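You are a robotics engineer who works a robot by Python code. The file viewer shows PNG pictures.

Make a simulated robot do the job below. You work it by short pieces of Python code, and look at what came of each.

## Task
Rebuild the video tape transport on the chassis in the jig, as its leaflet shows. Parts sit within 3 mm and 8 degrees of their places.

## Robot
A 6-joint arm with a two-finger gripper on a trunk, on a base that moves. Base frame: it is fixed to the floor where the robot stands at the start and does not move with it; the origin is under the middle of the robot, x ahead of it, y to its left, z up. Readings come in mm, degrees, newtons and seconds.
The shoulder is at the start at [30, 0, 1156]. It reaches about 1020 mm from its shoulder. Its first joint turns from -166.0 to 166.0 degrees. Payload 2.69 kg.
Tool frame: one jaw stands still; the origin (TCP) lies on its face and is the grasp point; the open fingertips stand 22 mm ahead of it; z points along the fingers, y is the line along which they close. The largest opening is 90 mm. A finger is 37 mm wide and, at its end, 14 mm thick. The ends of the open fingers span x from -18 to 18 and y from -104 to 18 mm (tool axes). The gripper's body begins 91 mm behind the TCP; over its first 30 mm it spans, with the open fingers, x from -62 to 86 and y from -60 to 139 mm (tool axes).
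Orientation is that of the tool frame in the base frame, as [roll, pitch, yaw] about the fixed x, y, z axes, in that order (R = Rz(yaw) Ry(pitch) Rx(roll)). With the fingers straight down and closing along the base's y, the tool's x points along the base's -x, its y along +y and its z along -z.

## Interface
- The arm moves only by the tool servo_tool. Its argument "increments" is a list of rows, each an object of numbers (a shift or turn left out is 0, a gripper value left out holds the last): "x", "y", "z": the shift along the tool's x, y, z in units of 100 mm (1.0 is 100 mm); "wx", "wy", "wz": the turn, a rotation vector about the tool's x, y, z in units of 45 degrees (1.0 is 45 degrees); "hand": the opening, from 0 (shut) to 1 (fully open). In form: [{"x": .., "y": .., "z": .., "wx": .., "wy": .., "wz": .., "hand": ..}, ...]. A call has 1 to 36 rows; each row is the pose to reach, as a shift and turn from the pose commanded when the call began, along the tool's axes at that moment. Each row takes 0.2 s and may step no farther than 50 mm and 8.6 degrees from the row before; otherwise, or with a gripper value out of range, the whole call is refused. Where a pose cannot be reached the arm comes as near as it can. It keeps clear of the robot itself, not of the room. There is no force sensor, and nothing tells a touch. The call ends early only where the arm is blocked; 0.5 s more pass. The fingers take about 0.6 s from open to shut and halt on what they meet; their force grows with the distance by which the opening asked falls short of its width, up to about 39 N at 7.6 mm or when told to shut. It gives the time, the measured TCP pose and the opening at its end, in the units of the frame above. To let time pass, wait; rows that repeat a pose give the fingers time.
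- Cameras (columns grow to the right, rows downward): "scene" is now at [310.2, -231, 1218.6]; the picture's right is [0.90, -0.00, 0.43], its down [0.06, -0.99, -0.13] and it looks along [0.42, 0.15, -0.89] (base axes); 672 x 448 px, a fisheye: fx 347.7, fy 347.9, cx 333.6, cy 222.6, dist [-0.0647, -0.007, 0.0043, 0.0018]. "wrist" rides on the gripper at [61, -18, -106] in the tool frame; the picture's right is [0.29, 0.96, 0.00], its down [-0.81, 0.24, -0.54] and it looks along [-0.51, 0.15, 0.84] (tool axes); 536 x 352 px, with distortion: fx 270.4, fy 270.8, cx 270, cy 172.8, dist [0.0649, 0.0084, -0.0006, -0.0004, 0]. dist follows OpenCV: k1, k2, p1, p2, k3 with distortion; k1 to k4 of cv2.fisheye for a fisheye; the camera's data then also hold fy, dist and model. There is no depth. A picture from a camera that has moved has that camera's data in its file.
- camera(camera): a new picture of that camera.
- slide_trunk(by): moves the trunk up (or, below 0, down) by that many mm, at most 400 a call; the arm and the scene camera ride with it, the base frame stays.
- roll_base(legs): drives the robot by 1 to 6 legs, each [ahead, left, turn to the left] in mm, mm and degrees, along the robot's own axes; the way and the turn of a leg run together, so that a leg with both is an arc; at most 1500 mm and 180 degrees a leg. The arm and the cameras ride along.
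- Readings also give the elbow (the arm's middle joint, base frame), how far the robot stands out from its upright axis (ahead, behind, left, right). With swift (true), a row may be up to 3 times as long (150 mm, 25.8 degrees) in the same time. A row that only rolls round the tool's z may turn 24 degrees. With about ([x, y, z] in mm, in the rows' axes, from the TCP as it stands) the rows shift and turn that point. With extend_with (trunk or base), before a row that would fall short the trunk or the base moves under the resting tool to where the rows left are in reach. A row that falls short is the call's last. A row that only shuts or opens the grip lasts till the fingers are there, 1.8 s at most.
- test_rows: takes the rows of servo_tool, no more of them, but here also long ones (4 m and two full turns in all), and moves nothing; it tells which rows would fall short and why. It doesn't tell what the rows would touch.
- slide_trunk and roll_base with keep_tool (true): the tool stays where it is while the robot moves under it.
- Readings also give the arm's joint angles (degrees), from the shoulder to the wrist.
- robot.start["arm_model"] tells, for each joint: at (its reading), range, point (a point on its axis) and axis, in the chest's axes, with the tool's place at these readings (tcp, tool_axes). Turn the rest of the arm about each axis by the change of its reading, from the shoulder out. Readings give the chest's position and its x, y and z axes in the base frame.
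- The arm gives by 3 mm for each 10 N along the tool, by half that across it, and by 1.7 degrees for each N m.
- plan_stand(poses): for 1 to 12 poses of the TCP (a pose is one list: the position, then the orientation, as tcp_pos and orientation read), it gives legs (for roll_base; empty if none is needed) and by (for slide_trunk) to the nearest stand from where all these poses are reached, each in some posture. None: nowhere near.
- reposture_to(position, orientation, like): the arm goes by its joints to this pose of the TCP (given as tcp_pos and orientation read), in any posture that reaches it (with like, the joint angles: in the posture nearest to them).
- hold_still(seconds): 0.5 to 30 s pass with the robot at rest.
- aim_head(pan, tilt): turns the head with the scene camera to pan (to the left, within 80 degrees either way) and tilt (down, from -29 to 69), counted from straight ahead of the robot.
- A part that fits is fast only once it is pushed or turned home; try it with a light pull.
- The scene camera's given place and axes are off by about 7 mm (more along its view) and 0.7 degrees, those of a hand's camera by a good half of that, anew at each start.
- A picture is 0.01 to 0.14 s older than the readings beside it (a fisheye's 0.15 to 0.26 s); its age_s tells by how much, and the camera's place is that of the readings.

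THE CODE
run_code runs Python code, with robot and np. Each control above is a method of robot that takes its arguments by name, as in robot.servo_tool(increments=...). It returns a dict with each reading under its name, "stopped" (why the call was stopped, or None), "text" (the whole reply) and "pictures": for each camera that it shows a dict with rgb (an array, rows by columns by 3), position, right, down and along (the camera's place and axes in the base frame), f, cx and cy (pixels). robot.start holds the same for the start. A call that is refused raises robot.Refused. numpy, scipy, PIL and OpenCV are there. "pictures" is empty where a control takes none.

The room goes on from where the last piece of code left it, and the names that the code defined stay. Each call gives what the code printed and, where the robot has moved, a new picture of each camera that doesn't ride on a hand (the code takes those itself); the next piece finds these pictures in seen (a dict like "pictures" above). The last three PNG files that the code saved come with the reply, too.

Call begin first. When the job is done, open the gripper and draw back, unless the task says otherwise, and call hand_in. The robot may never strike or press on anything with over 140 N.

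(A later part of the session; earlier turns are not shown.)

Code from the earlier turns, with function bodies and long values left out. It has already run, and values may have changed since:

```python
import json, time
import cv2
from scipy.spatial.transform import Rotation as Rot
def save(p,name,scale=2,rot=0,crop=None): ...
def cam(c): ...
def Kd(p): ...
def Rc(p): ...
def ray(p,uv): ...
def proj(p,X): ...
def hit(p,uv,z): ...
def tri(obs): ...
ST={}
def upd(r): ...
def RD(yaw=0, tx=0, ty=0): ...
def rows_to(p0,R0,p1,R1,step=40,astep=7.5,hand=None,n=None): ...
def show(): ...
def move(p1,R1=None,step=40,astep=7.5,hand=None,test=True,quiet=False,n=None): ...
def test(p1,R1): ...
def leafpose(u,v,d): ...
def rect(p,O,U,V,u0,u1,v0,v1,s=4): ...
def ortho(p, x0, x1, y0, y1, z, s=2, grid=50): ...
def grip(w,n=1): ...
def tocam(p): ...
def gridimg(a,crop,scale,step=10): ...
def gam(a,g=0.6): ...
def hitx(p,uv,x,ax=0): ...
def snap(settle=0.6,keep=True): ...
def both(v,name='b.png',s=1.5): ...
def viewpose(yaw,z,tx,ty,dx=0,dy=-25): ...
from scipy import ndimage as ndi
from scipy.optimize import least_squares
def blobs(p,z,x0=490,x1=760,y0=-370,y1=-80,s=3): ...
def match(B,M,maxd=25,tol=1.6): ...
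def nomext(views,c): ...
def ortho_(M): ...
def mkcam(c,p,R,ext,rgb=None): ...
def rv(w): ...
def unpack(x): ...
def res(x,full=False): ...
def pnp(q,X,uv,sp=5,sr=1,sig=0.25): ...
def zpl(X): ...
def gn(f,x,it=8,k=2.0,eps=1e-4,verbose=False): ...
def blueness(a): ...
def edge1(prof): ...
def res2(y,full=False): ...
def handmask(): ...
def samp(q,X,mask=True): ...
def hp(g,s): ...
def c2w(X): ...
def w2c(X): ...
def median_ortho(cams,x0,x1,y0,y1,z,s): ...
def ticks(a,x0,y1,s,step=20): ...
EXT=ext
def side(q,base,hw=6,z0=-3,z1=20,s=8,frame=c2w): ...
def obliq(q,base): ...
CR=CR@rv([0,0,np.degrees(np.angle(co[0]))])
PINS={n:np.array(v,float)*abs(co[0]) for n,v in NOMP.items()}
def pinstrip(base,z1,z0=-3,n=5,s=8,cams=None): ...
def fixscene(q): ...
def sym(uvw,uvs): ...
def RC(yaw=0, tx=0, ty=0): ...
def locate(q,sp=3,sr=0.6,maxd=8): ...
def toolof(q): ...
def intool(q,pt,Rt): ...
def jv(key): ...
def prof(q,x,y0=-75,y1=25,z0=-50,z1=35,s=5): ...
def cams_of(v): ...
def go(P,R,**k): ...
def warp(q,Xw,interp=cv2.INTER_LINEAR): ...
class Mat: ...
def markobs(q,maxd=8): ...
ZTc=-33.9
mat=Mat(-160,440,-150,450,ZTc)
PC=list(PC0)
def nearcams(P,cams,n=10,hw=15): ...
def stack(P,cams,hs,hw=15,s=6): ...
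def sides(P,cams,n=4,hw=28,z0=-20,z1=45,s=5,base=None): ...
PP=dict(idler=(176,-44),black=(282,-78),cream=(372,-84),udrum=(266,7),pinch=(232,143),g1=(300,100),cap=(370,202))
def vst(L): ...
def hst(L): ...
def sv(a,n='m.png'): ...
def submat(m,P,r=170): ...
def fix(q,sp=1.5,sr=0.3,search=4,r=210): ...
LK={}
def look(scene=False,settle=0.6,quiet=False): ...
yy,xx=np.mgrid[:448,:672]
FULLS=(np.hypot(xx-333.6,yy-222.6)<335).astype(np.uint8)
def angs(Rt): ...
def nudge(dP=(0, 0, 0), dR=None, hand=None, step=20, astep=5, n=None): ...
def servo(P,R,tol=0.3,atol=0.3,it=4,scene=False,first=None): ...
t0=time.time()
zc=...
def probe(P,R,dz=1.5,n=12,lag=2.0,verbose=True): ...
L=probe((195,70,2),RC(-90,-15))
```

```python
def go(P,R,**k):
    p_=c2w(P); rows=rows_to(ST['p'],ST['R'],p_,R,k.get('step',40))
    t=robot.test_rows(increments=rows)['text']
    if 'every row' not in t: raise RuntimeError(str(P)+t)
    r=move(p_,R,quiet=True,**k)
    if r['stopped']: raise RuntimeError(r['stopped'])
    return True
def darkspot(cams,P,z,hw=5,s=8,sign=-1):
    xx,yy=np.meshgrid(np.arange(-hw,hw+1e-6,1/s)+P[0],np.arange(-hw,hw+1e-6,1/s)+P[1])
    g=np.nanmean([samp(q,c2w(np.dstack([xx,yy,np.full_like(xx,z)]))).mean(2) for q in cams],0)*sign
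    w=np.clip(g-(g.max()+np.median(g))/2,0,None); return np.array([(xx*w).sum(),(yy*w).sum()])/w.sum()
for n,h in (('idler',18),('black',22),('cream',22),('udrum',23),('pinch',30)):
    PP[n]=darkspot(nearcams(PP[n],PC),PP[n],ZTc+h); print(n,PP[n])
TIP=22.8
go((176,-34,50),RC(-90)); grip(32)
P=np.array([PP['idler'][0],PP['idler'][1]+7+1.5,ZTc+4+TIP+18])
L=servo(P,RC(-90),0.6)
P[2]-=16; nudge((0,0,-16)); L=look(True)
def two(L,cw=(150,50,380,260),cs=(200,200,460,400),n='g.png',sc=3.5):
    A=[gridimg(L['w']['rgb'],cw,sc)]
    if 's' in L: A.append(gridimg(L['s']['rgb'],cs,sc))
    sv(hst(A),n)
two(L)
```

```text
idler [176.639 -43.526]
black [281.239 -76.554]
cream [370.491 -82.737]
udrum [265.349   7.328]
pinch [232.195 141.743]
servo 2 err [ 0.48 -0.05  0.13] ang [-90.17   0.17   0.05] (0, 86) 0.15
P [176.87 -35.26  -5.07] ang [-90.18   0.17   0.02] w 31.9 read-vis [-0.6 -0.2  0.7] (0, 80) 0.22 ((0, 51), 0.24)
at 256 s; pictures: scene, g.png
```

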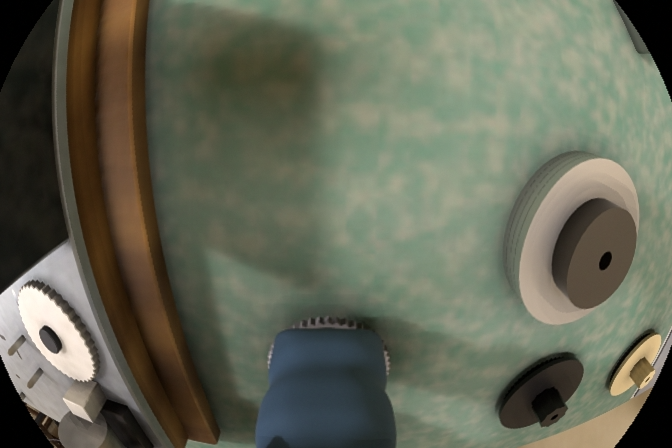

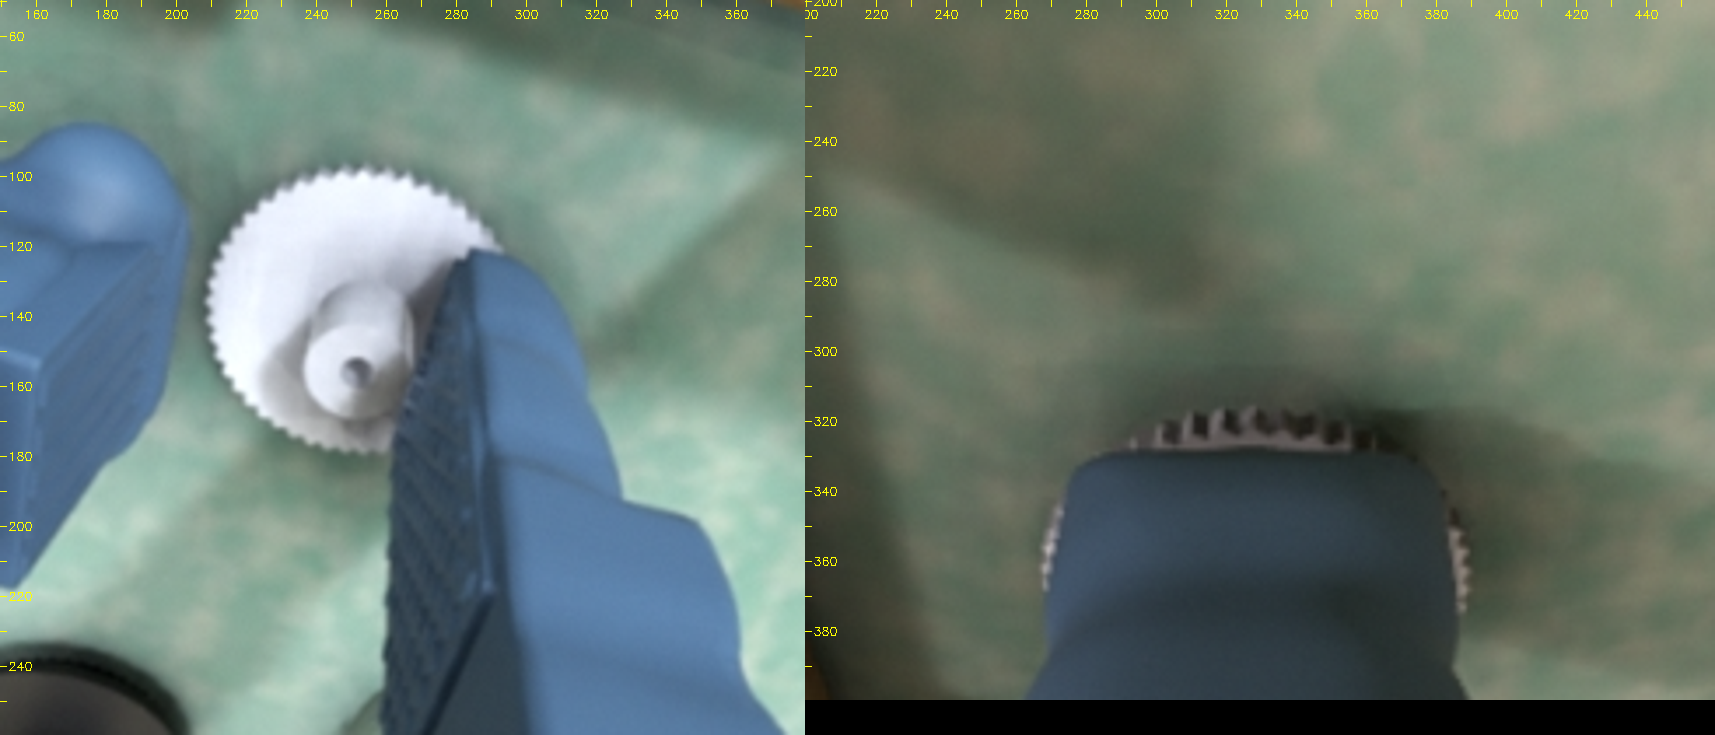

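```python
nudge((0,-0.5,-1.7)); L=look()
grip(17); L1=look()
grip(8); L=look(True)
sv(hst([gridimg(l['w']['rgb'],(150,50,380,260),3.5) for l in (L1,L)]),'g.png')
```

```text
P [176.32 -35.74  -6.68] ang [-90.18   0.2    0.06] w 31.9 read-vis [0.1 0.7 0.3] (0, 82) 0.23 
P [176.09 -35.89  -6.93] ang [-89.67   0.25   0.11] w 17.5 read-vis [-0.3 -0.2  0. ] (0, 81) 0.19 
P [176.03 -35.95  -3.32] ang [-90.25  -0.05   0.14] w 7.8 read-vis [ 1.5  0.4 -0.7] (0, 81) 0.2 ((0, 53), 0.15)
at 260 s; pictures: scene, g.png
```

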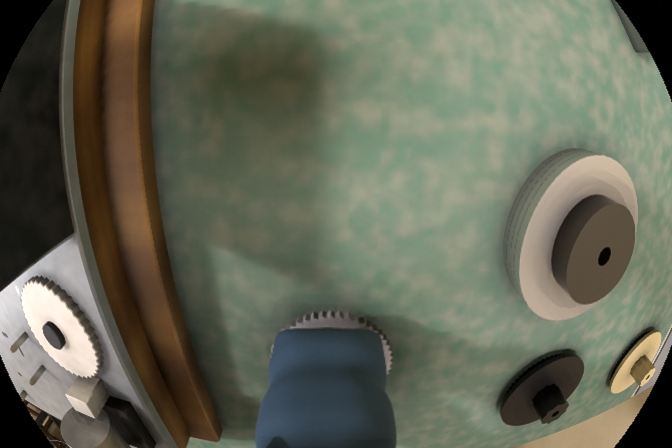

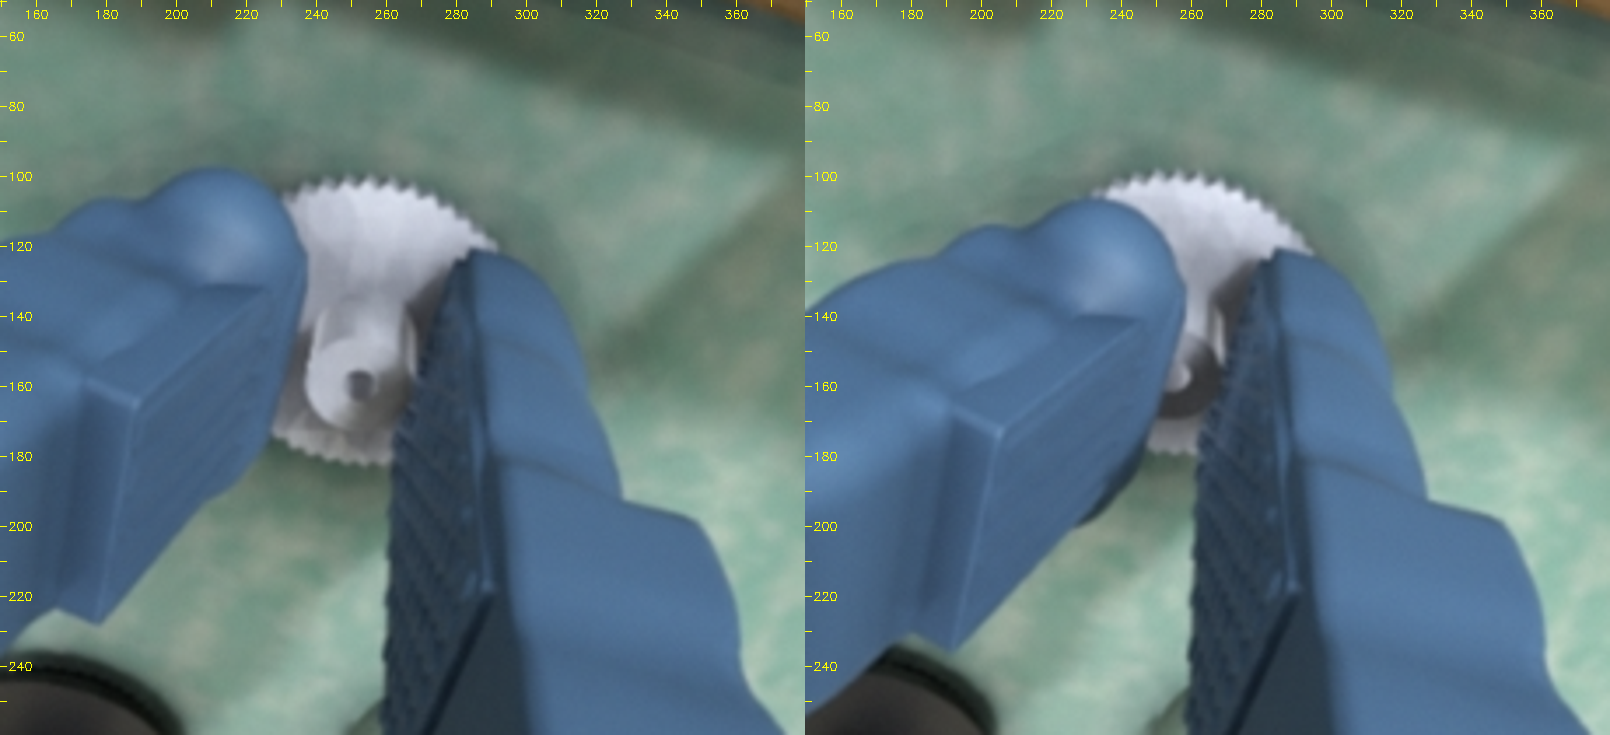

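```python
nudge((0,0,3)); grip(24); nudge((0,2,40)); L=look()
print(darkspot([L['w']],PP['idler'],ZTc+18))
PP['idler']=darkspot([L['w']],PP['idler'],ZTc+18)
nudge((0,0,60))
r=upd(robot.slide_trunk(by=-150,keep_tool=True)); print(r['text'])
L=look()
```

```text
P [175.86 -33.64  36.88] ang [-89.99  -0.02  -0.01] w 24.1 read-vis [-0.3 -0.1  0.9] (0, 114) 0.13 
[177.339 -44.706]
t: 266.4
tcp_pos: [628.4, -412.1, 912.0]
orientation: [179.8, -0.1, 102.2]
gripper_width: 24.1
joint angles: [21.3, 13.8, 0.0, 121.7, 0.0, 44.3, 68.3]
elbow: [338.0, -362.9, 1390.0]
trunk travel left (down, up): [-75.0, 465.0]
robot x, y, heading: [179.1, -345.7, 11.7]
stands out: [547.0, 270.0, 270.0, 270.0]
chest position: [178.8, -347.3, 1005.9]
chest axes: [[0.9786, 0.2058, -0.0022], [-0.2058, 0.9786, 0.0007], [0.0023, -0.0002, 1.0]]
head pan, tilt: [0.0, 20.1]
P [177.12 -33.71  96.52] ang [-89.99  -0.02   0.01] w 24.1 read-vis [ 0.4  0.3 -0. ] (0, 141) 0.12
at 267 s; pictures: scene
```

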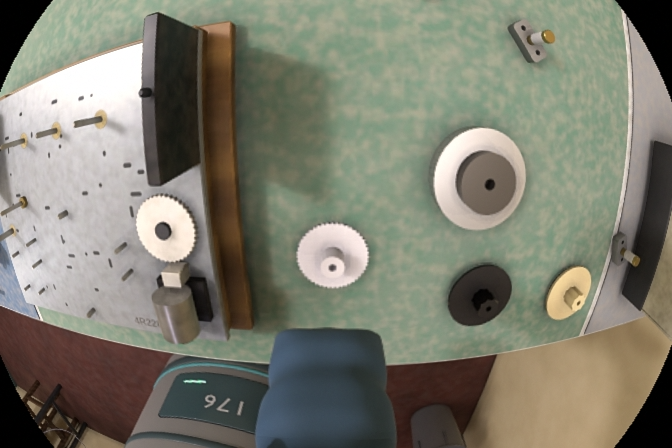

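```python
def fingermask(q):
    if 'fm' in q: return q['fm']
    a=cv2.GaussianBlur(q['rgb'].astype(np.float32),(0,0),0.8)+1
    if q['model']=='fisheye': m=(a[...,2]>1.2*a[...,0])&(a[...,2]>1.02*a[...,1])
    else: m=(a[...,2]>1.33*a[...,0])&(a[...,2]>1.06*a[...,1])
    m=cv2.morphologyEx(m.astype(np.uint8),cv2.MORPH_OPEN,np.ones((3,3),np.uint8))
    q['fm']=cv2.dilate(m,np.ones((5,5),np.uint8))>0; return q['fm']
def circ(c,r,n=48,a0=0,a1=360):
    t=np.radians(np.linspace(a0,a1,n,endpoint=(a1-a0)%360!=0))
    return np.c_[c[0]+r*np.cos(t),c[1]+r*np.sin(t),np.full(n,c[2])],np.c_[np.cos(t),np.sin(t),np.zeros(n)]
def seg(a,b,nrm,n=12):
    t=np.linspace(0.08,0.92,n)[:,None]; return np.array(a)*(1-t)+np.array(b)*t,np.tile(np.array(nrm,float),(n,1))
def edges(q,X,N,rng,pol=0,thr=4,T=None):
    # X,N in world; returns index, found pixel, pixel normal
    uv=np.atleast_2d(proj(q,X))
    if T is None: T=np.cross(N,CR[:,2])
    tg=np.atleast_2d(proj(q,X+0.2*T))-uv; n=np.c_[tg[:,1],-tg[:,0]]; n/=np.linalg.norm(n,axis=1)[:,None]+1e-9
    n*=np.sign(((np.atleast_2d(proj(q,X+0.2*N))-uv)*n).sum(1)+1e-12)[:,None]
    ts=np.arange(-rng-1,rng+1.01,0.25); tt=np.c_[-n[:,1],n[:,0]]
    P=uv[:,None]+ts[None,:,None]*n[:,None]
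    if 'lin' not in q: q['lin']=np.sqrt(q['rgb'].astype(np.float32))*16
    pr=sum(np.stack([ndi.map_coordinates(q['lin'][...,i],[(P+o*tt[:,None])[...,1],(P+o*tt[:,None])[...,0]],order=1,mode='nearest') for i in range(3)],-1) for o in(-0.7,0,0.7))/3
    d=ndi.gaussian_filter1d(pr,2.5,axis=1,order=1)*4
    g=np.linalg.norm(d,axis=2)/1.73
    if pol: g=g*(np.sign(d.mean(2))==pol)
    g[:,:4]=0;g[:,-4:]=0
    i=np.argmax(g*np.exp(-0.5*(ts/(1.2*rng))**2),1); ar=np.arange(len(X))
    ok=(i>4)&(i<len(ts)-5)&(g[ar,i]>thr)
    i=np.clip(i,1,len(ts)-2); den=g[ar,i-1]-2*g[ar,i]+g[ar,i+1]
    t=ts[i]+0.25*np.clip(0.5*(g[ar,i-1]-g[ar,i+1])/np.where(den<-1e-6,den,-1e6),-1,1)
    F=uv+t[:,None]*n; H,W=q['rgb'].shape[:2]
    ok&=(F[:,0]>3)&(F[:,0]<W-4)&(F[:,1]>3)&(F[:,1]<H-4)
    fm=fingermask(q)
    for Z in (F,uv): ok&=~fm[np.clip(Z[:,1].round().astype(int),0,H-1),np.clip(Z[:,0].round().astype(int),0,W-1)]
    return np.where(ok)[0],F[ok],n[ok]
def fitgen(model,x0,sig,cams,rngs=(5,3,2,1.5),sp=0.25):
    # model(x,q) -> list of (X,N,T,pol) in world
    x=np.array(x0,float); x0=x.copy(); sig=np.array(sig,float)
    for rng in rngs:
        ob=[]
        for q in cams:
            for k,e in enumerate(model(x,q)):
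                X,N,T,pol=e[:4]
                i,F,n=edges(q,X,N,rng,pol,T=T)
                if len(e)>4: keep=e[4][i]; i,F,n=i[keep],F[keep],n[keep]
                if len(i): ob.append((q,k,i,F,n))
        def f(y):
            o=[];cache={}
            for q,k,i,F,n in ob:
                if id(q) not in cache: cache[id(q)]=model(y,q)
                o.append(((np.atleast_2d(proj(q,cache[id(q)][k][0][i]))-F)*n).sum(1)/sp)
            return np.concatenate(o+[(y-x0)/sig])
        s=least_squares(f,x,loss='cauchy',f_scale=max(1.5,rng*0.6),x_scale=sig); x=s.x
    try: sd=np.sqrt(np.diag(np.linalg.inv(s.jac.T@s.jac)))
    except Exception: sd=None
    r=s.fun[:-len(x)]*sp
    return x,dict(sd=sd,ob=ob,n=len(r),med=float(np.median(np.abs(r))) if len(r) else 9)
def fitcircle(cams,c,r,pol=0,far=False,rngs=(5,3,2,1.5),sig=(2,2,2,2)):
    def model(x,q):
        X,N=circ(x[:3],x[3],60); X=c2w(X); N=N@CR.T
        keep=((q['position']-X)*N).sum(1)<0 if far else np.ones(len(X),bool)
        return [(X,N,None,pol,keep)]
    x,inf=fitgen(model,[*c,r],sig,cams,rngs); return x,inf
for n,h,r,far in (('idler',4,22.5,True),('idler',18,7,False),('idler',18,2.2,False),('cream',7,25,True),('cream',22,2.2,False),('black',7,25,True),('black',22,2.2,False),('udrum',14,31,True),('udrum',23,17.5,False),('udrum',23,3.2,False),('cap',12,7,False),('pinch',30,2.7,False)):
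    P=PP[n] if n!='idler' else (176.6,-43.5)
    x_,inf=fitcircle(nearcams(P,PC,10,25),(P[0],P[1],ZTc+h),r,far=far,rngs=(3,2,1.5)); print(n,(x_-[0,0,ZTc,0]).round(2),inf['sd'].round(2),inf['n'],round(inf['med'],2))
```

```text
idler [176.69 -43.59   3.66  22.09] [0.02 0.02 0.05 0.02] 345 0.17
idler [176.7  -43.57  18.02   7.03] [0.01 0.02 0.02 0.01] 509 0.15
idler [176.71 -43.54  18.01   2.05] [0.01 0.02 0.02 0.01] 600 0.14
cream [370.46 -82.71   7.61  25.1 ] [0.03 0.02 0.05 0.02] 327 0.09
cream [370.43 -82.68  22.15   1.86] [0.02 0.02 0.03 0.01] 600 0.14
black [281.22 -76.59   7.38  24.85] [0.02 0.02 0.05 0.02] 335 0.09
black [281.28 -76.67  21.95   1.67] [0.02 0.02 0.03 0.01] 600 0.17
udrum [265.46   7.3   12.92  31.08] [0.01 0.01 0.04 0.02] 346 0.08
udrum [265.5    7.31  22.87  17.93] [0.01 0.01 0.02 0.01] 556 0.11
udrum [265.51   7.31  23.06   3.11] [0.01 0.01 0.02 0.01] 600 0.12
cap [369.35 200.93  12.35   6.9 ] [0.02 0.02 0.03 0.01] 600 0.13
pinch [232.36 141.73  30.03   2.62] [0.01 0.01 0.02 0.01] 600 0.16
at 267 s; pictures: none, as the robot has not moved
```

```python
def pickpose(c,yaw,th,r,ztop,ztip,gap=0.8):
    t=np.radians(th); sdir=CR.T@RC(yaw)[:,1]
    s_edge=(TIP-(ztop-ztip)/np.cos(t))*np.sin(t)
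    P=np.array([c[0],c[1],0.])+sdir*(r+gap-s_edge); P[2]=ztip+TIP*np.cos(t)
    return P,RC(yaw,-th)
def overlay(q,curves,crop=None,sc=4,g=0.8):
    uvs=[np.atleast_2d(proj(q,X)) for X in curves]
    if crop is None:
        c=np.vstack(uvs); m=(c.min(0)+c.max(0))/2; h=max((c.max(0)-c.min(0)).max()/2+20,50)
        crop=(int(max(m[0]-h,0)),int(max(m[1]-h,0)),int(min(m[0]+h,q['rgb'].shape[1])),int(min(m[1]+h,q['rgb'].shape[0]))); sc=min(6,700/(2*h))
    im=gridimg(gam(q['rgb'],g),crop,sc)
    for uv in uvs:
        for u in uv: cv2.circle(im,(int(round((u[0]-crop[0]+0.5)*sc)),int(round((u[1]-crop[1]+0.5)*sc))),1,(255,0,255),-1)
    return im
P,R=pickpose(PP['idler'],-90,16,7,ZTc+18,ZTc+4.7); print(P)
grip(18)
go(P+[0,0,35],R)
L=servo(P+[0,0,20],R,0.6)
nudge((0,0,-17)); L=look()
x_,inf=fitcircle([L['w']],(*PP['idler'],ZTc+18),2.05,sig=(2,2,0.01,0.05)); print(x_)
sv(overlay(L['w'],[c2w(circ((x_[0],x_[1],ZTc+h),r)[0]) for h,r in ((18,7),(3.7,22.1))]),'g.png')
```

```text
[177.339 -39.377  -7.283]
servo 3 err [0.24 0.49 0.86] ang [-90.4  -15.87  -0.08] (0, 77) 0.17
P [177.22 -39.91  -3.12] ang [-90.41 -15.82  -0.1 ] w 18.2 read-vis [ 0.2 -0.3 -1. ] (0, 73) 0.2 
[177.312 -45.255 -15.9     1.738]
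at 275 s; pictures: scene, g.png
```

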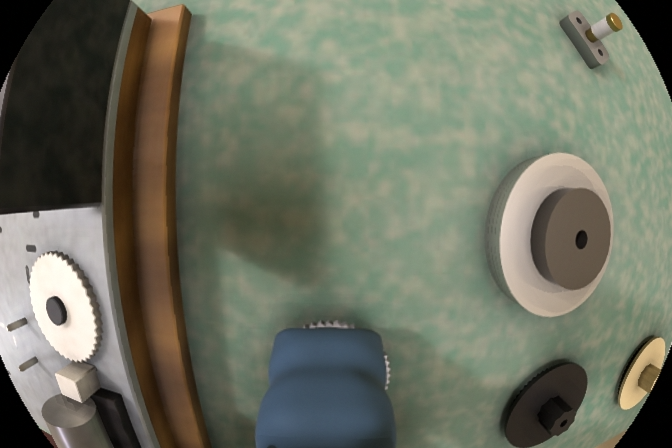

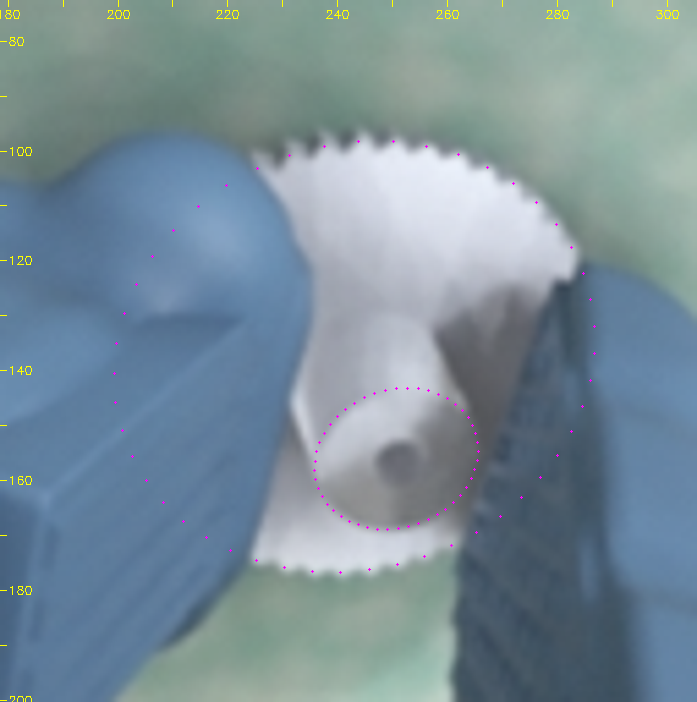

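```python
P,R=pickpose(x_[:2],-90,16,7,ZTc+18,ZTc+4.5,0.5)
nudge(P-L['P']); L=look()
grip(10); L=look(True)
def partfit(cams,circles,c0,ax0=(0,0),rngs=(4,2.5,1.5),sig=(2,2,2,5,5),far=()):
    # pose: bottom centre in chassis axes and tilt (about chassis X, Y)
    def frame(x):
        Q=rv([x[3],x[4],0]); return np.array(x[:3]),Q
    def model(x,q):
        o,Q=frame(x); out=[]
        for k,(h,r) in enumerate(circles):
            X,N=circ((0,0,h),r,60 if r>10 else 30); T=np.cross(N,[0,0,1.])@Q.T@CR.T; X=c2w(X@Q.T+o); N=N@Q.T@CR.T
            keep=((q['position']-X)*N).sum(1)<0.1*np.linalg.norm(q['position']-X,axis=1) if k in far else np.ones(len(X),bool)
            out.append((X,N,T,0,keep))
        return out
    x,inf=fitgen(model,[*c0,*ax0],sig,cams,rngs)
    inf['curves']=[e[0] for e in model(x,cams[0])]
    return x,inf
IDL=[(3.7,22.1),(18,7.0),(18,2.0)]
x_,inf=partfit([L['w']],IDL,(*x_[:2],ZTc)); print(x_,inf['sd'],inf['n'],inf['med'])
sv(hst([overlay(L[c],inf['curves']) for c in 'ws']),'g.png')
```

```text
P [177.35 -39.16  -7.38] ang [-90.42 -15.85  -0.12] w 18.2 read-vis [ 0.7 -0.1  0.4] (0, 74) 0.21 
P [177.4  -39.5   -7.51] ang [-90.37 -16.19  -0.06] w 13.4 read-vis [ 0.7 -0.2  0.4] (0, 69) 0.21 ((0, 62), 0.15)
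[178.056 -43.429 -33.987   0.198  -0.206] [0.143 0.227 0.224 0.631 0.247] 57 0.3433291286619258
at 278 s; pictures: scene, g.png
```

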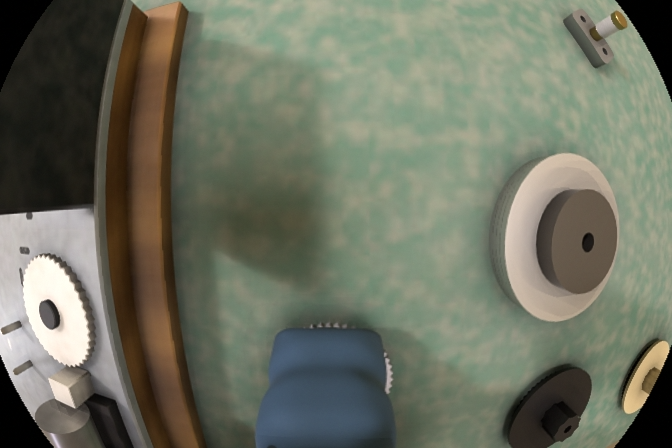

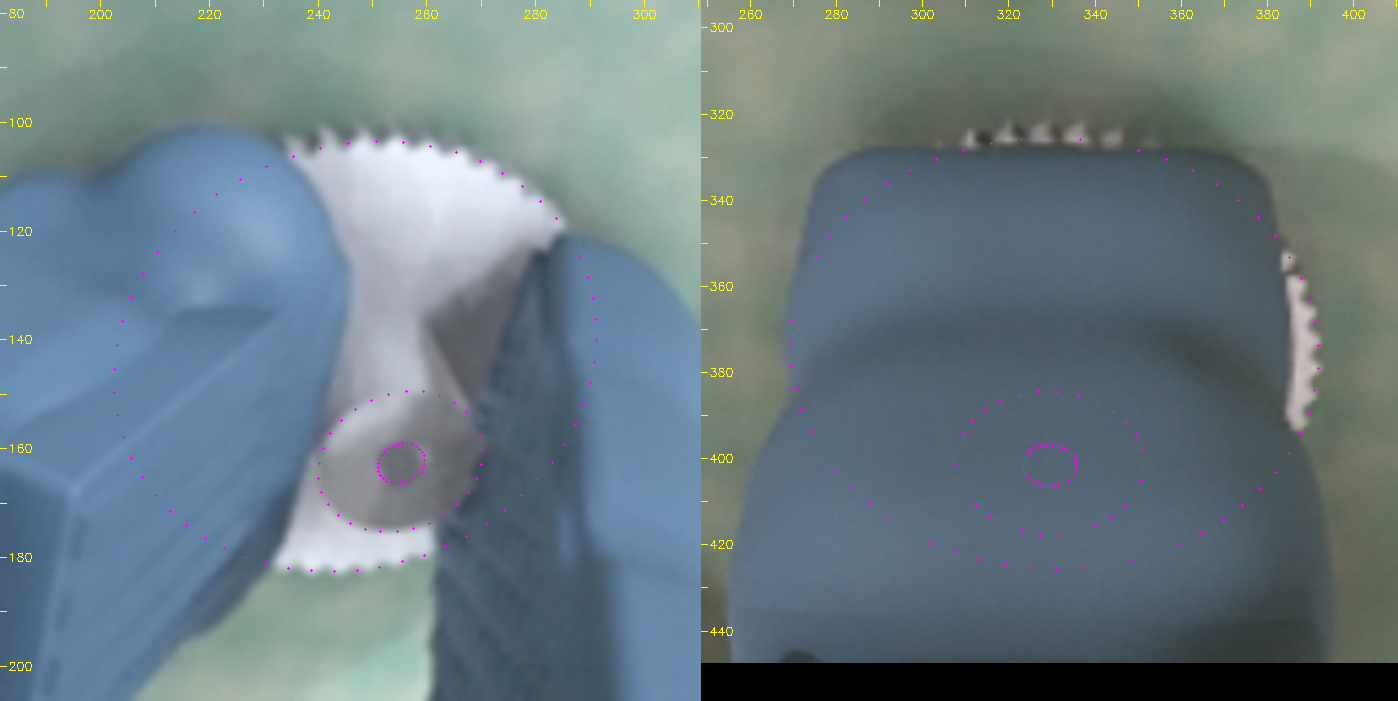

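```python
HELD={}
def sethold(L,o,Q):
    HELD['o']=L['R'].T@(np.array(o)-L['P']); HELD['Q']=L['R'].T@Q
def held(L):
    return L['P']+L['R']@HELD['o'], L['R']@HELD['Q']
def tiltof(Q):
    a=Q[:,2]; return np.degrees([np.arctan2(-a[1],a[2]),np.arcsin(a[0])])
def refit(L,circles,far=(),cams='ws',rngs=(4,2.5,1.5),sig=(1.5,1.5,1.5,4,4),name='g.png',store=True):
    o,Q=held(L)
    x_,inf=partfit([L[c] for c in cams if c in L],circles,o,tiltof(Q),rngs,sig,far)
    print('part',x_.round(2),'pred',o.round(2),tiltof(Q).round(2),'sd',inf['sd'].round(2),inf['n'],round(inf['med'],2))
    if store: sethold(L,x_[:3],rv([x_[3],x_[4],0]))
    sv(hst([overlay(L[c],inf['curves']) for c in 'ws' if c in L]),name)
    return x_
sethold(L,(x_[0],x_[1],ZTc),np.eye(3))
nudge((0,0,15),step=5); L=look(True); x_=refit(L,IDL,far=(0,))
```

```text
P [177.67 -39.46   6.6 ] ang [-90.39 -16.22  -0.  ] w 13.4 read-vis [0.5 0.6 0.9] (0, 77) 0.18 ((7, 82), 0.16)
part [177.94 -42.96 -19.48   0.35   0.08] pred [178.3  -43.37 -19.8 ] [0.03 0.05] sd [0.07 0.16 0.14 0.56 0.24] 56 0.35
at 280 s; pictures: scene, g.png
```

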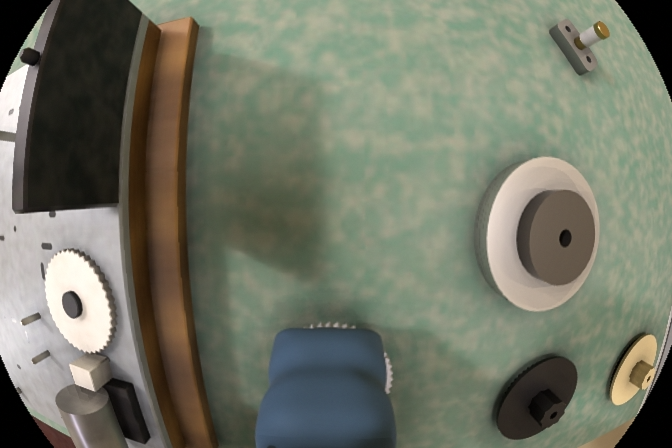

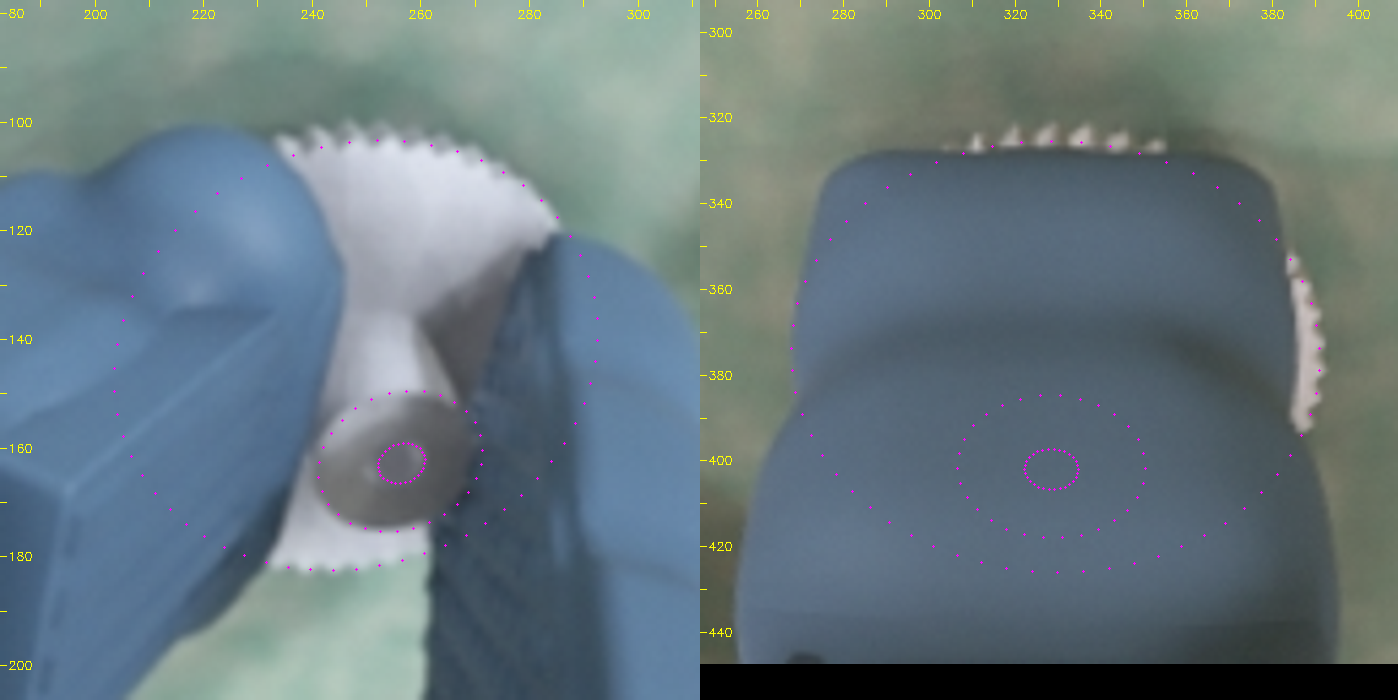

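```python
sethold(L,(178.15,-43.2,-19.7),rv([0.1,0,0]))
def toolfor(o,Qp):
    Rt=Qp@HELD['Q'].T
    return np.array(o,float)-Rt@HELD['o'],CR@Rt
def pservo(o,Qp=np.eye(3),tol=0.35,atol=0.5,it=8,L=None,ztol=1.0,gain=0.8):
    P,R=toolfor(o,Qp); o=np.array(o,float)
    L=L or look(quiet=True)
    for i in range(it+1):
        oc,Qc=held(L); e=o-oc; dR=R@L['Rt'].T; ea=np.degrees(Rot.from_matrix(dR).magnitude())
        print('  e',(-e).round(2),'a',round(ea,2),L['w']['n'],L['w']['e'],L['width'])
        if (np.hypot(*e[:2])<tol and abs(e[2])<ztol and ea<atol) or i==it: break
        if ea>atol*0.7: nudge(P-L['P'],dR)
        else: nudge(e*(gain if np.linalg.norm(e)<2 else 1))
        L=look(quiet=True)
    return L
nudge((0,0,95),step=30)
P,R=toolfor((*PINS['idler'],75),np.eye(3)); go(P,R,step=30)
P,R=toolfor((*PINS['idler'],35),np.eye(3)); go(P,R,step=20)
L=pservo((*PINS['idler'],26))
L=look(True); x_=refit(L,IDL,far=(0,),store=False)
```

```text
e [ 1.03 -2.32  9.3 ] a 0.08 (10, 73) 0.09 13.4
  e [-0.09  1.31  0.06] a 0.09 (11, 76) 0.09 13.4
  e [-0.18  0.22 -0.14] a 0.08 (11, 76) 0.07 13.4
P [-0.68 56.15 52.14] ang [-90.36 -16.15  -0.07] w 13.4 read-vis [ 0.6 -0.   0.6] (11, 76) 0.08 ((23, 115), 0.18)
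part [-0.29 53.72 25.31  4.46  1.79] pred [-0.17 52.37 25.85] [ 0.03 -0.06] sd [0.06 0.21 0.24 0.88 0.34] 52 0.2
at 288 s; pictures: scene, g.png
```

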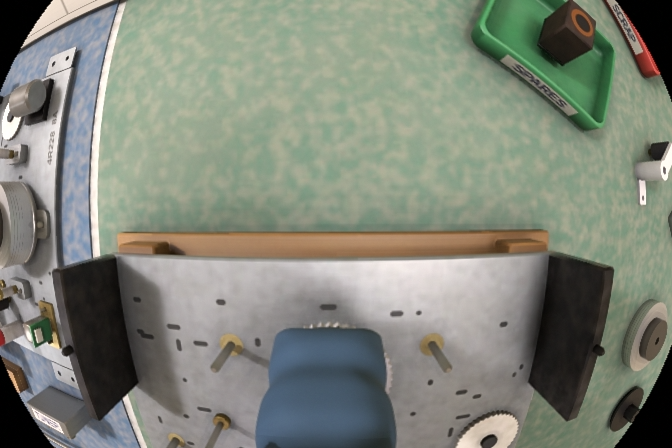

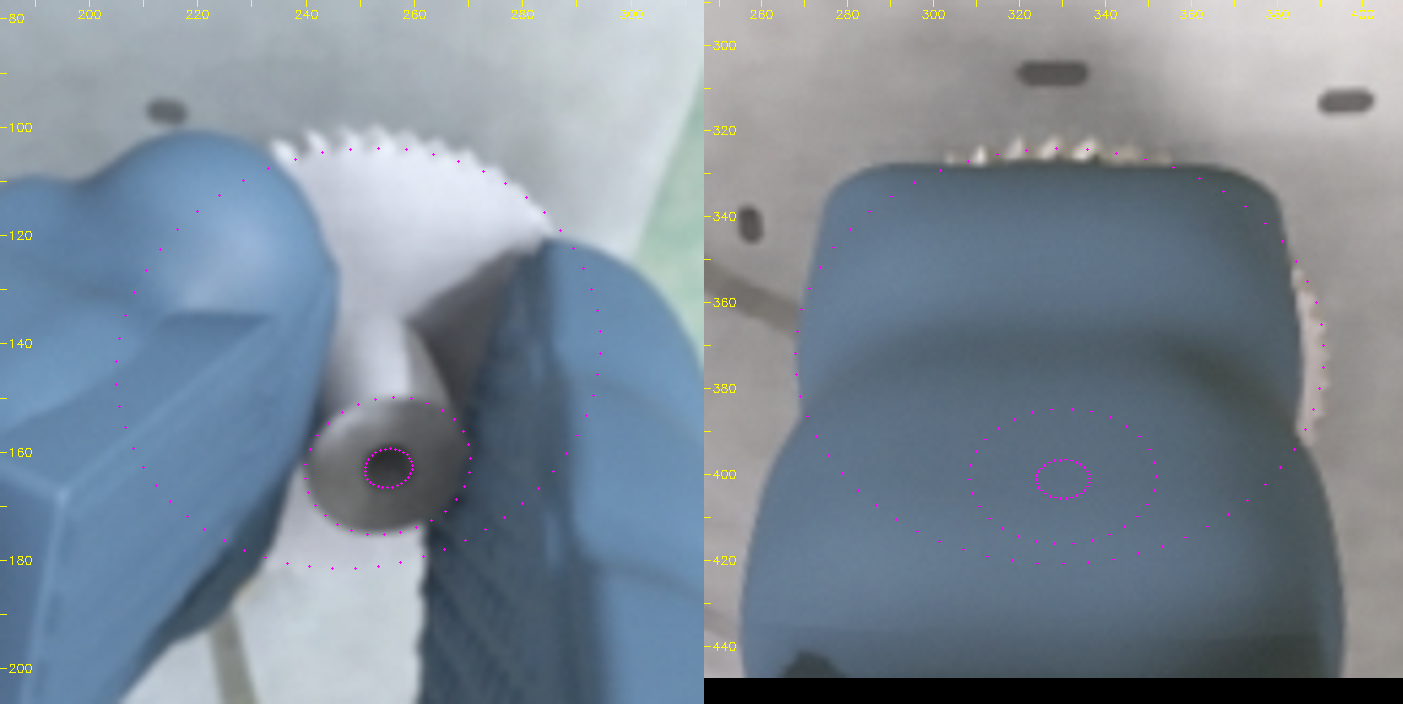

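```python
def insert(L,xy,zs,lag=1.6,gain=0.7,corr=True):
    oc,Qc=held(L); zc=oc[2]; ims=[]
    for z in zs:
        oc,Qc=held(L); e=np.array(xy)-oc[:2]
        d=np.r_[e*gain if (corr and np.hypot(*e)>0.25) else (0,0),z-zc]; zc=z
        nudge(d,step=4); L=look(quiet=True); oc,Qc=held(L); ims.append(L['w']['rgb'])
        print('cmd z',z,'part',(oc-np.r_[xy,0]).round(2),'ang',angs(L['Rt']).round(2),L['width'],L['w']['n'])
        if oc[2]-z>lag: print('held up'); break
    return L,ims
L,ims=insert(L,PINS['idler'],(23,21,19,17,14,10,6,3))
sv(hst([gridimg(a,(200,80,320,200),3.3) for a in ims[-4:]]),'g.png')
```

```text
cmd z 23 part [-0.31  1.19 22.82] ang [-90.36 -16.15  -0.07] 13.4 (10, 76)
cmd z 21 part [ 0.37 -0.28 21.17] ang [-90.35 -16.15  -0.07] 13.4 (10, 76)
cmd z 19 part [-0.71 -0.45 18.91] ang [-90.35 -16.16  -0.06] 13.4 (11, 71)
cmd z 17 part [-0.54  0.29 16.65] ang [-90.35 -16.12  -0.08] 13.4 (11, 71)
cmd z 14 part [-0.52  0.31 14.16] ang [-90.36 -16.15  -0.07] 13.4 (11, 70)
cmd z 10 part [0.13 0.29 9.37] ang [-90.38 -15.8    0.05] 13.4 (12, 69)
cmd z 6 part [0.18 0.29 5.73] ang [-90.4  -15.8    0.04] 13.4 (12, 68)
cmd z 3 part [0.16 0.3  2.15] ang [-90.41 -15.82   0.01] 13.4 (13, 68)
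at 298 s; pictures: scene, g.png
```

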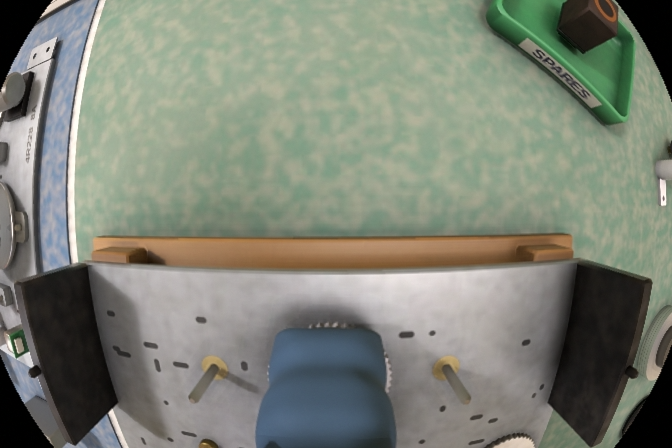

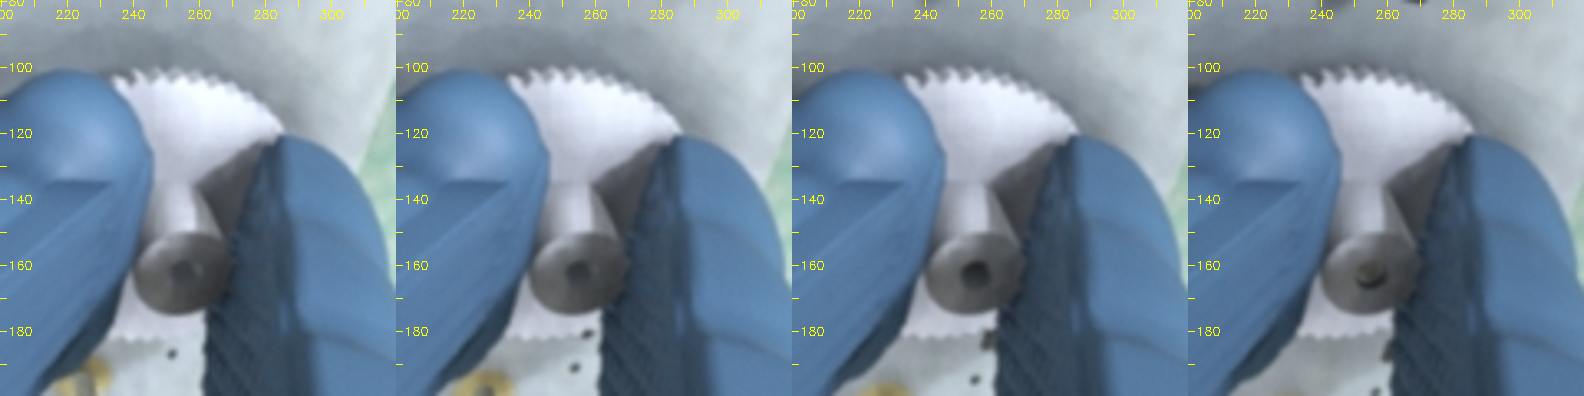

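```python
L,ims=insert(L,PINS['idler'],(0.5,-1,-2.5),lag=3,corr=False)
nudge((0,0,2.5)); L=look()
grip(18); L=look()
nudge((0,1,30),step=10); L=look(True)
x_,inf=partfit([L['w'],L['s']],IDL,(*PINS['idler'],0),far=(0,)); print(x_,inf['n'],inf['med'])
sv(hst([overlay(L[c],inf['curves']) for c in 'ws']),'g.png')
```

```text
cmd z 0.5 part [0.1  0.33 1.01] ang [-90.41 -15.83   0.03] 13.4 (13, 67)
cmd z -1 part [0.11 0.34 0.18] ang [-90.41 -15.81   0.01] 13.4 (13, 68)
cmd z -2.5 part [ 0.06  0.32 -0.1 ] ang [-90.38 -15.76  -0.04] 13.4 (13, 67)
P [-0.24 56.19 26.51] ang [-90.42 -15.91   0.06] w 13.4 read-vis [ 0.8 -0.1  0.8] (13, 67) 0.09 
P [ 0.7  57.03 27.34] ang [-90.41 -15.87   0.03] w 18.5 read-vis [0.3 0.5 0.1] (11, 67) 0.09 
P [ 0.38 57.43 57.03] ang [-90.41 -15.87   0.02] w 18.5 read-vis [ 0.8 -0.1  0.7] (12, 77) 0.08 ((23, 118), 0.17)
[-0.028 52.311 -0.14   0.34   0.232] 71 0.1294326853527637
at 306 s; pictures: scene, g.png
```

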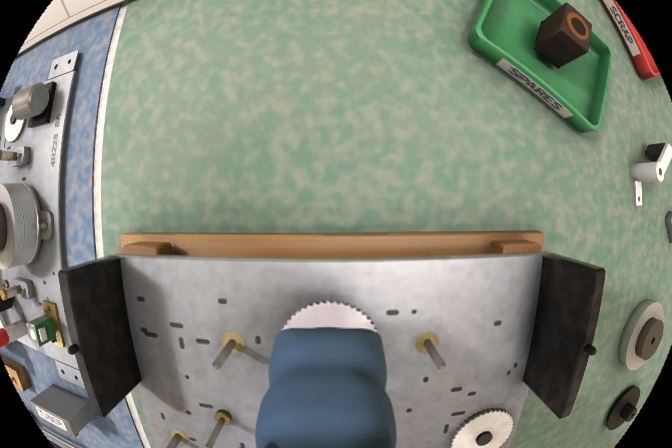

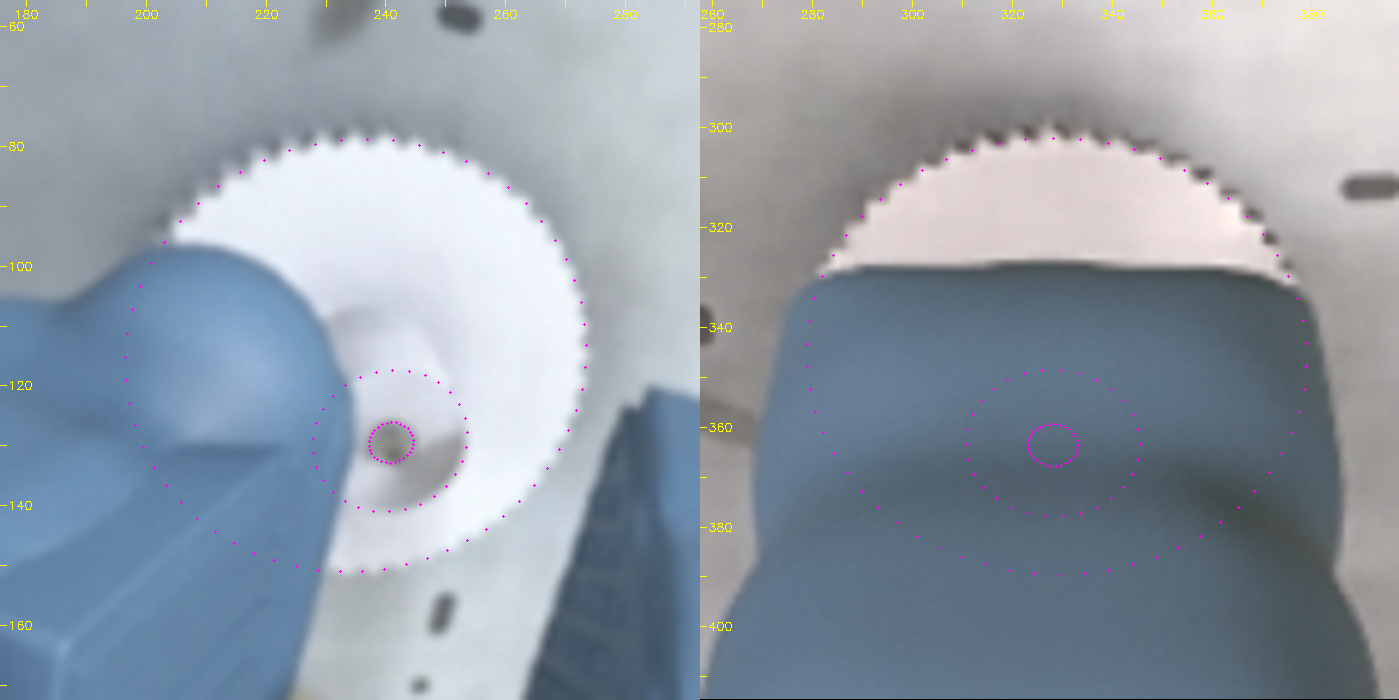

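```python
PP['cream']=np.array([370.45,-82.7]); PP['black']=np.array([281.25,-76.6]); PP['udrum']=np.array([265.5,7.3]); PP['cap']=np.array([369.35,200.9]); PP['pinch']=np.array([232.36,141.73])
for n in ('cream','black'):
    t=np.radians(np.arange(0,360,2.)); out=[]
    for r in (7.3,7.7):
        g=np.nanmean([samp(q,c2w(np.c_[PP[n][0]+r*np.cos(t),PP[n][1]+r*np.sin(t),np.full(len(t),ZTc+22)])).mean(1) for q in nearcams(PP[n],PC)],0)
        f=[np.sum((g-g.mean())*np.exp(1j*k*t)) for k in range(5,12)]
        k=int(np.argmax(np.abs(f)))+5; out.append((k,np.degrees(np.angle(f[k-5]))/k))
    print(n,out)
sv(np.vstack([stack(PP[n],nearcams(PP[n],PC),(21.5,22),12,14) for n in ('cream',)]+[gam(stack(PP['black'],nearcams(PP['black'],PC),(21.5,22),12,14),0.5)]),'m.png')
nudge((0,0,45),step=30)
go((300,-50,100),RC(-80,-16))
```

```text
cream [(9, np.float64(-9.594056315239122)), (9, np.float64(-9.405734968935699))]
black [(8, np.float64(19.540099385707034)), (8, np.float64(19.05735282881691))]
at 309 s; pictures: scene, m.png
```

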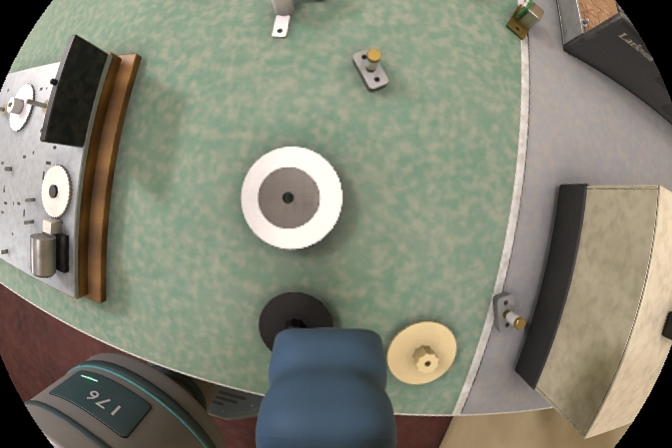

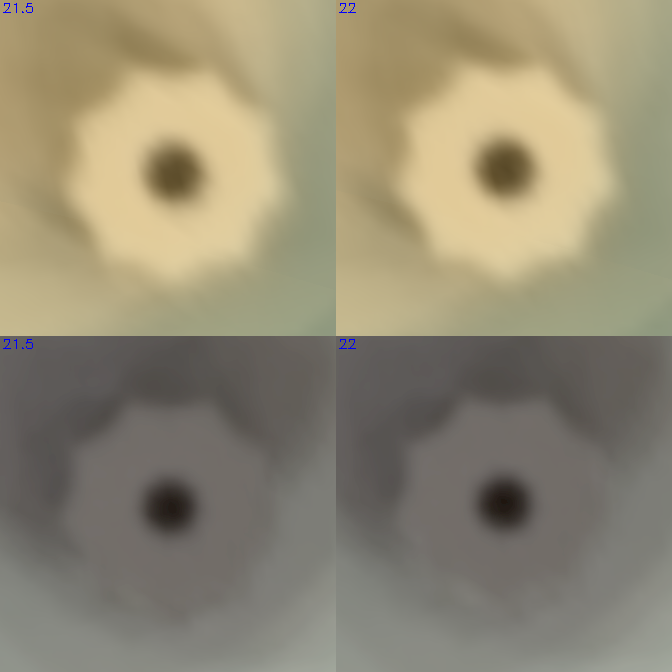

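```python
def fit2(cams,circles,c,z,far=(),rngs=(4,2.5,1.5)):
    x_,inf=partfit(cams,circles,(c[0],c[1],z),(0,0),rngs,(2,2,0.03,0.05,0.05),far); return x_,inf
def pick_round(c,circles,r,htop,htip,wopen,wclose,th,yaw=-90,far=(0,),z0=None,gap=0.5):
    z0=ZTc if z0 is None else z0
    P,R=pickpose(c,yaw,th,r,z0+htop,z0+htip,1.0)
    grip(wopen); go(P+[0,0,45],R)
    L=servo(P+[0,0,htop-htip+6],R,0.7)
    x_,inf=fit2([L['w']],circles,c,z0,far); print('seen',x_[:2],inf['n'],inf['med'])
    c=x_[:2]
    P,R=pickpose(c,yaw,th,r,z0+htop,z0+htip,gap+0.3)
    nudge(P+[0,0,5]-L['P'],step=8); L=look()
    P,R=pickpose(c,yaw,th,r,z0+htop,z0+htip,gap)
    nudge(P-L['P']); L=look()
    grip(wclose); L=look(True)
    sd=CR.T@RC(yaw)[:,1]
    x_,inf=fit2([L['w']],circles,c+sd[:2]*1.2,z0,far); print('gripped',x_[:2],inf['n'],inf['med'])
    sethold(L,x_[:3],np.eye(3)); HELD['img']=L['w']['rgb']
    sv(hst([overlay(L[k],inf['curves']) for k in 'ws']),'g.png')
    return L
REEL=[(7.5,25.0),(22,1.85)]
L=pick_round(PP['cream'],REEL,7.6,22,8.1,20,11.5,15)
```

```text
servo 3 err [ 0.21 -0.14 -0.12] ang [-90.16 -15.24   0.25] (0, 81) 0.09
seen [370.383 -82.644] 51 0.1484657577503557
P [369.41 -76.64   1.03] ang [-90.15 -15.27   0.19] w 20.7 read-vis [ 0.8  0.5 -0.3] (0, 71) 0.1 
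P [370.57 -76.61  -3.13] ang [-90.17 -15.11   0.25] w 19.9 read-vis [ 0.1 -0.3  0.1] (0, 68) 0.11 
P [371.29 -76.49  -3.04] ang [-89.72 -14.85   0.34] w 14.8 read-vis [ 1.4 -0.7  1.2] (0, 73) 0.11 ((0, 70), 0.12)
gripped [371.788 -81.36 ] 34 0.18487612654329438
at 321 s; pictures: scene, g.png
```

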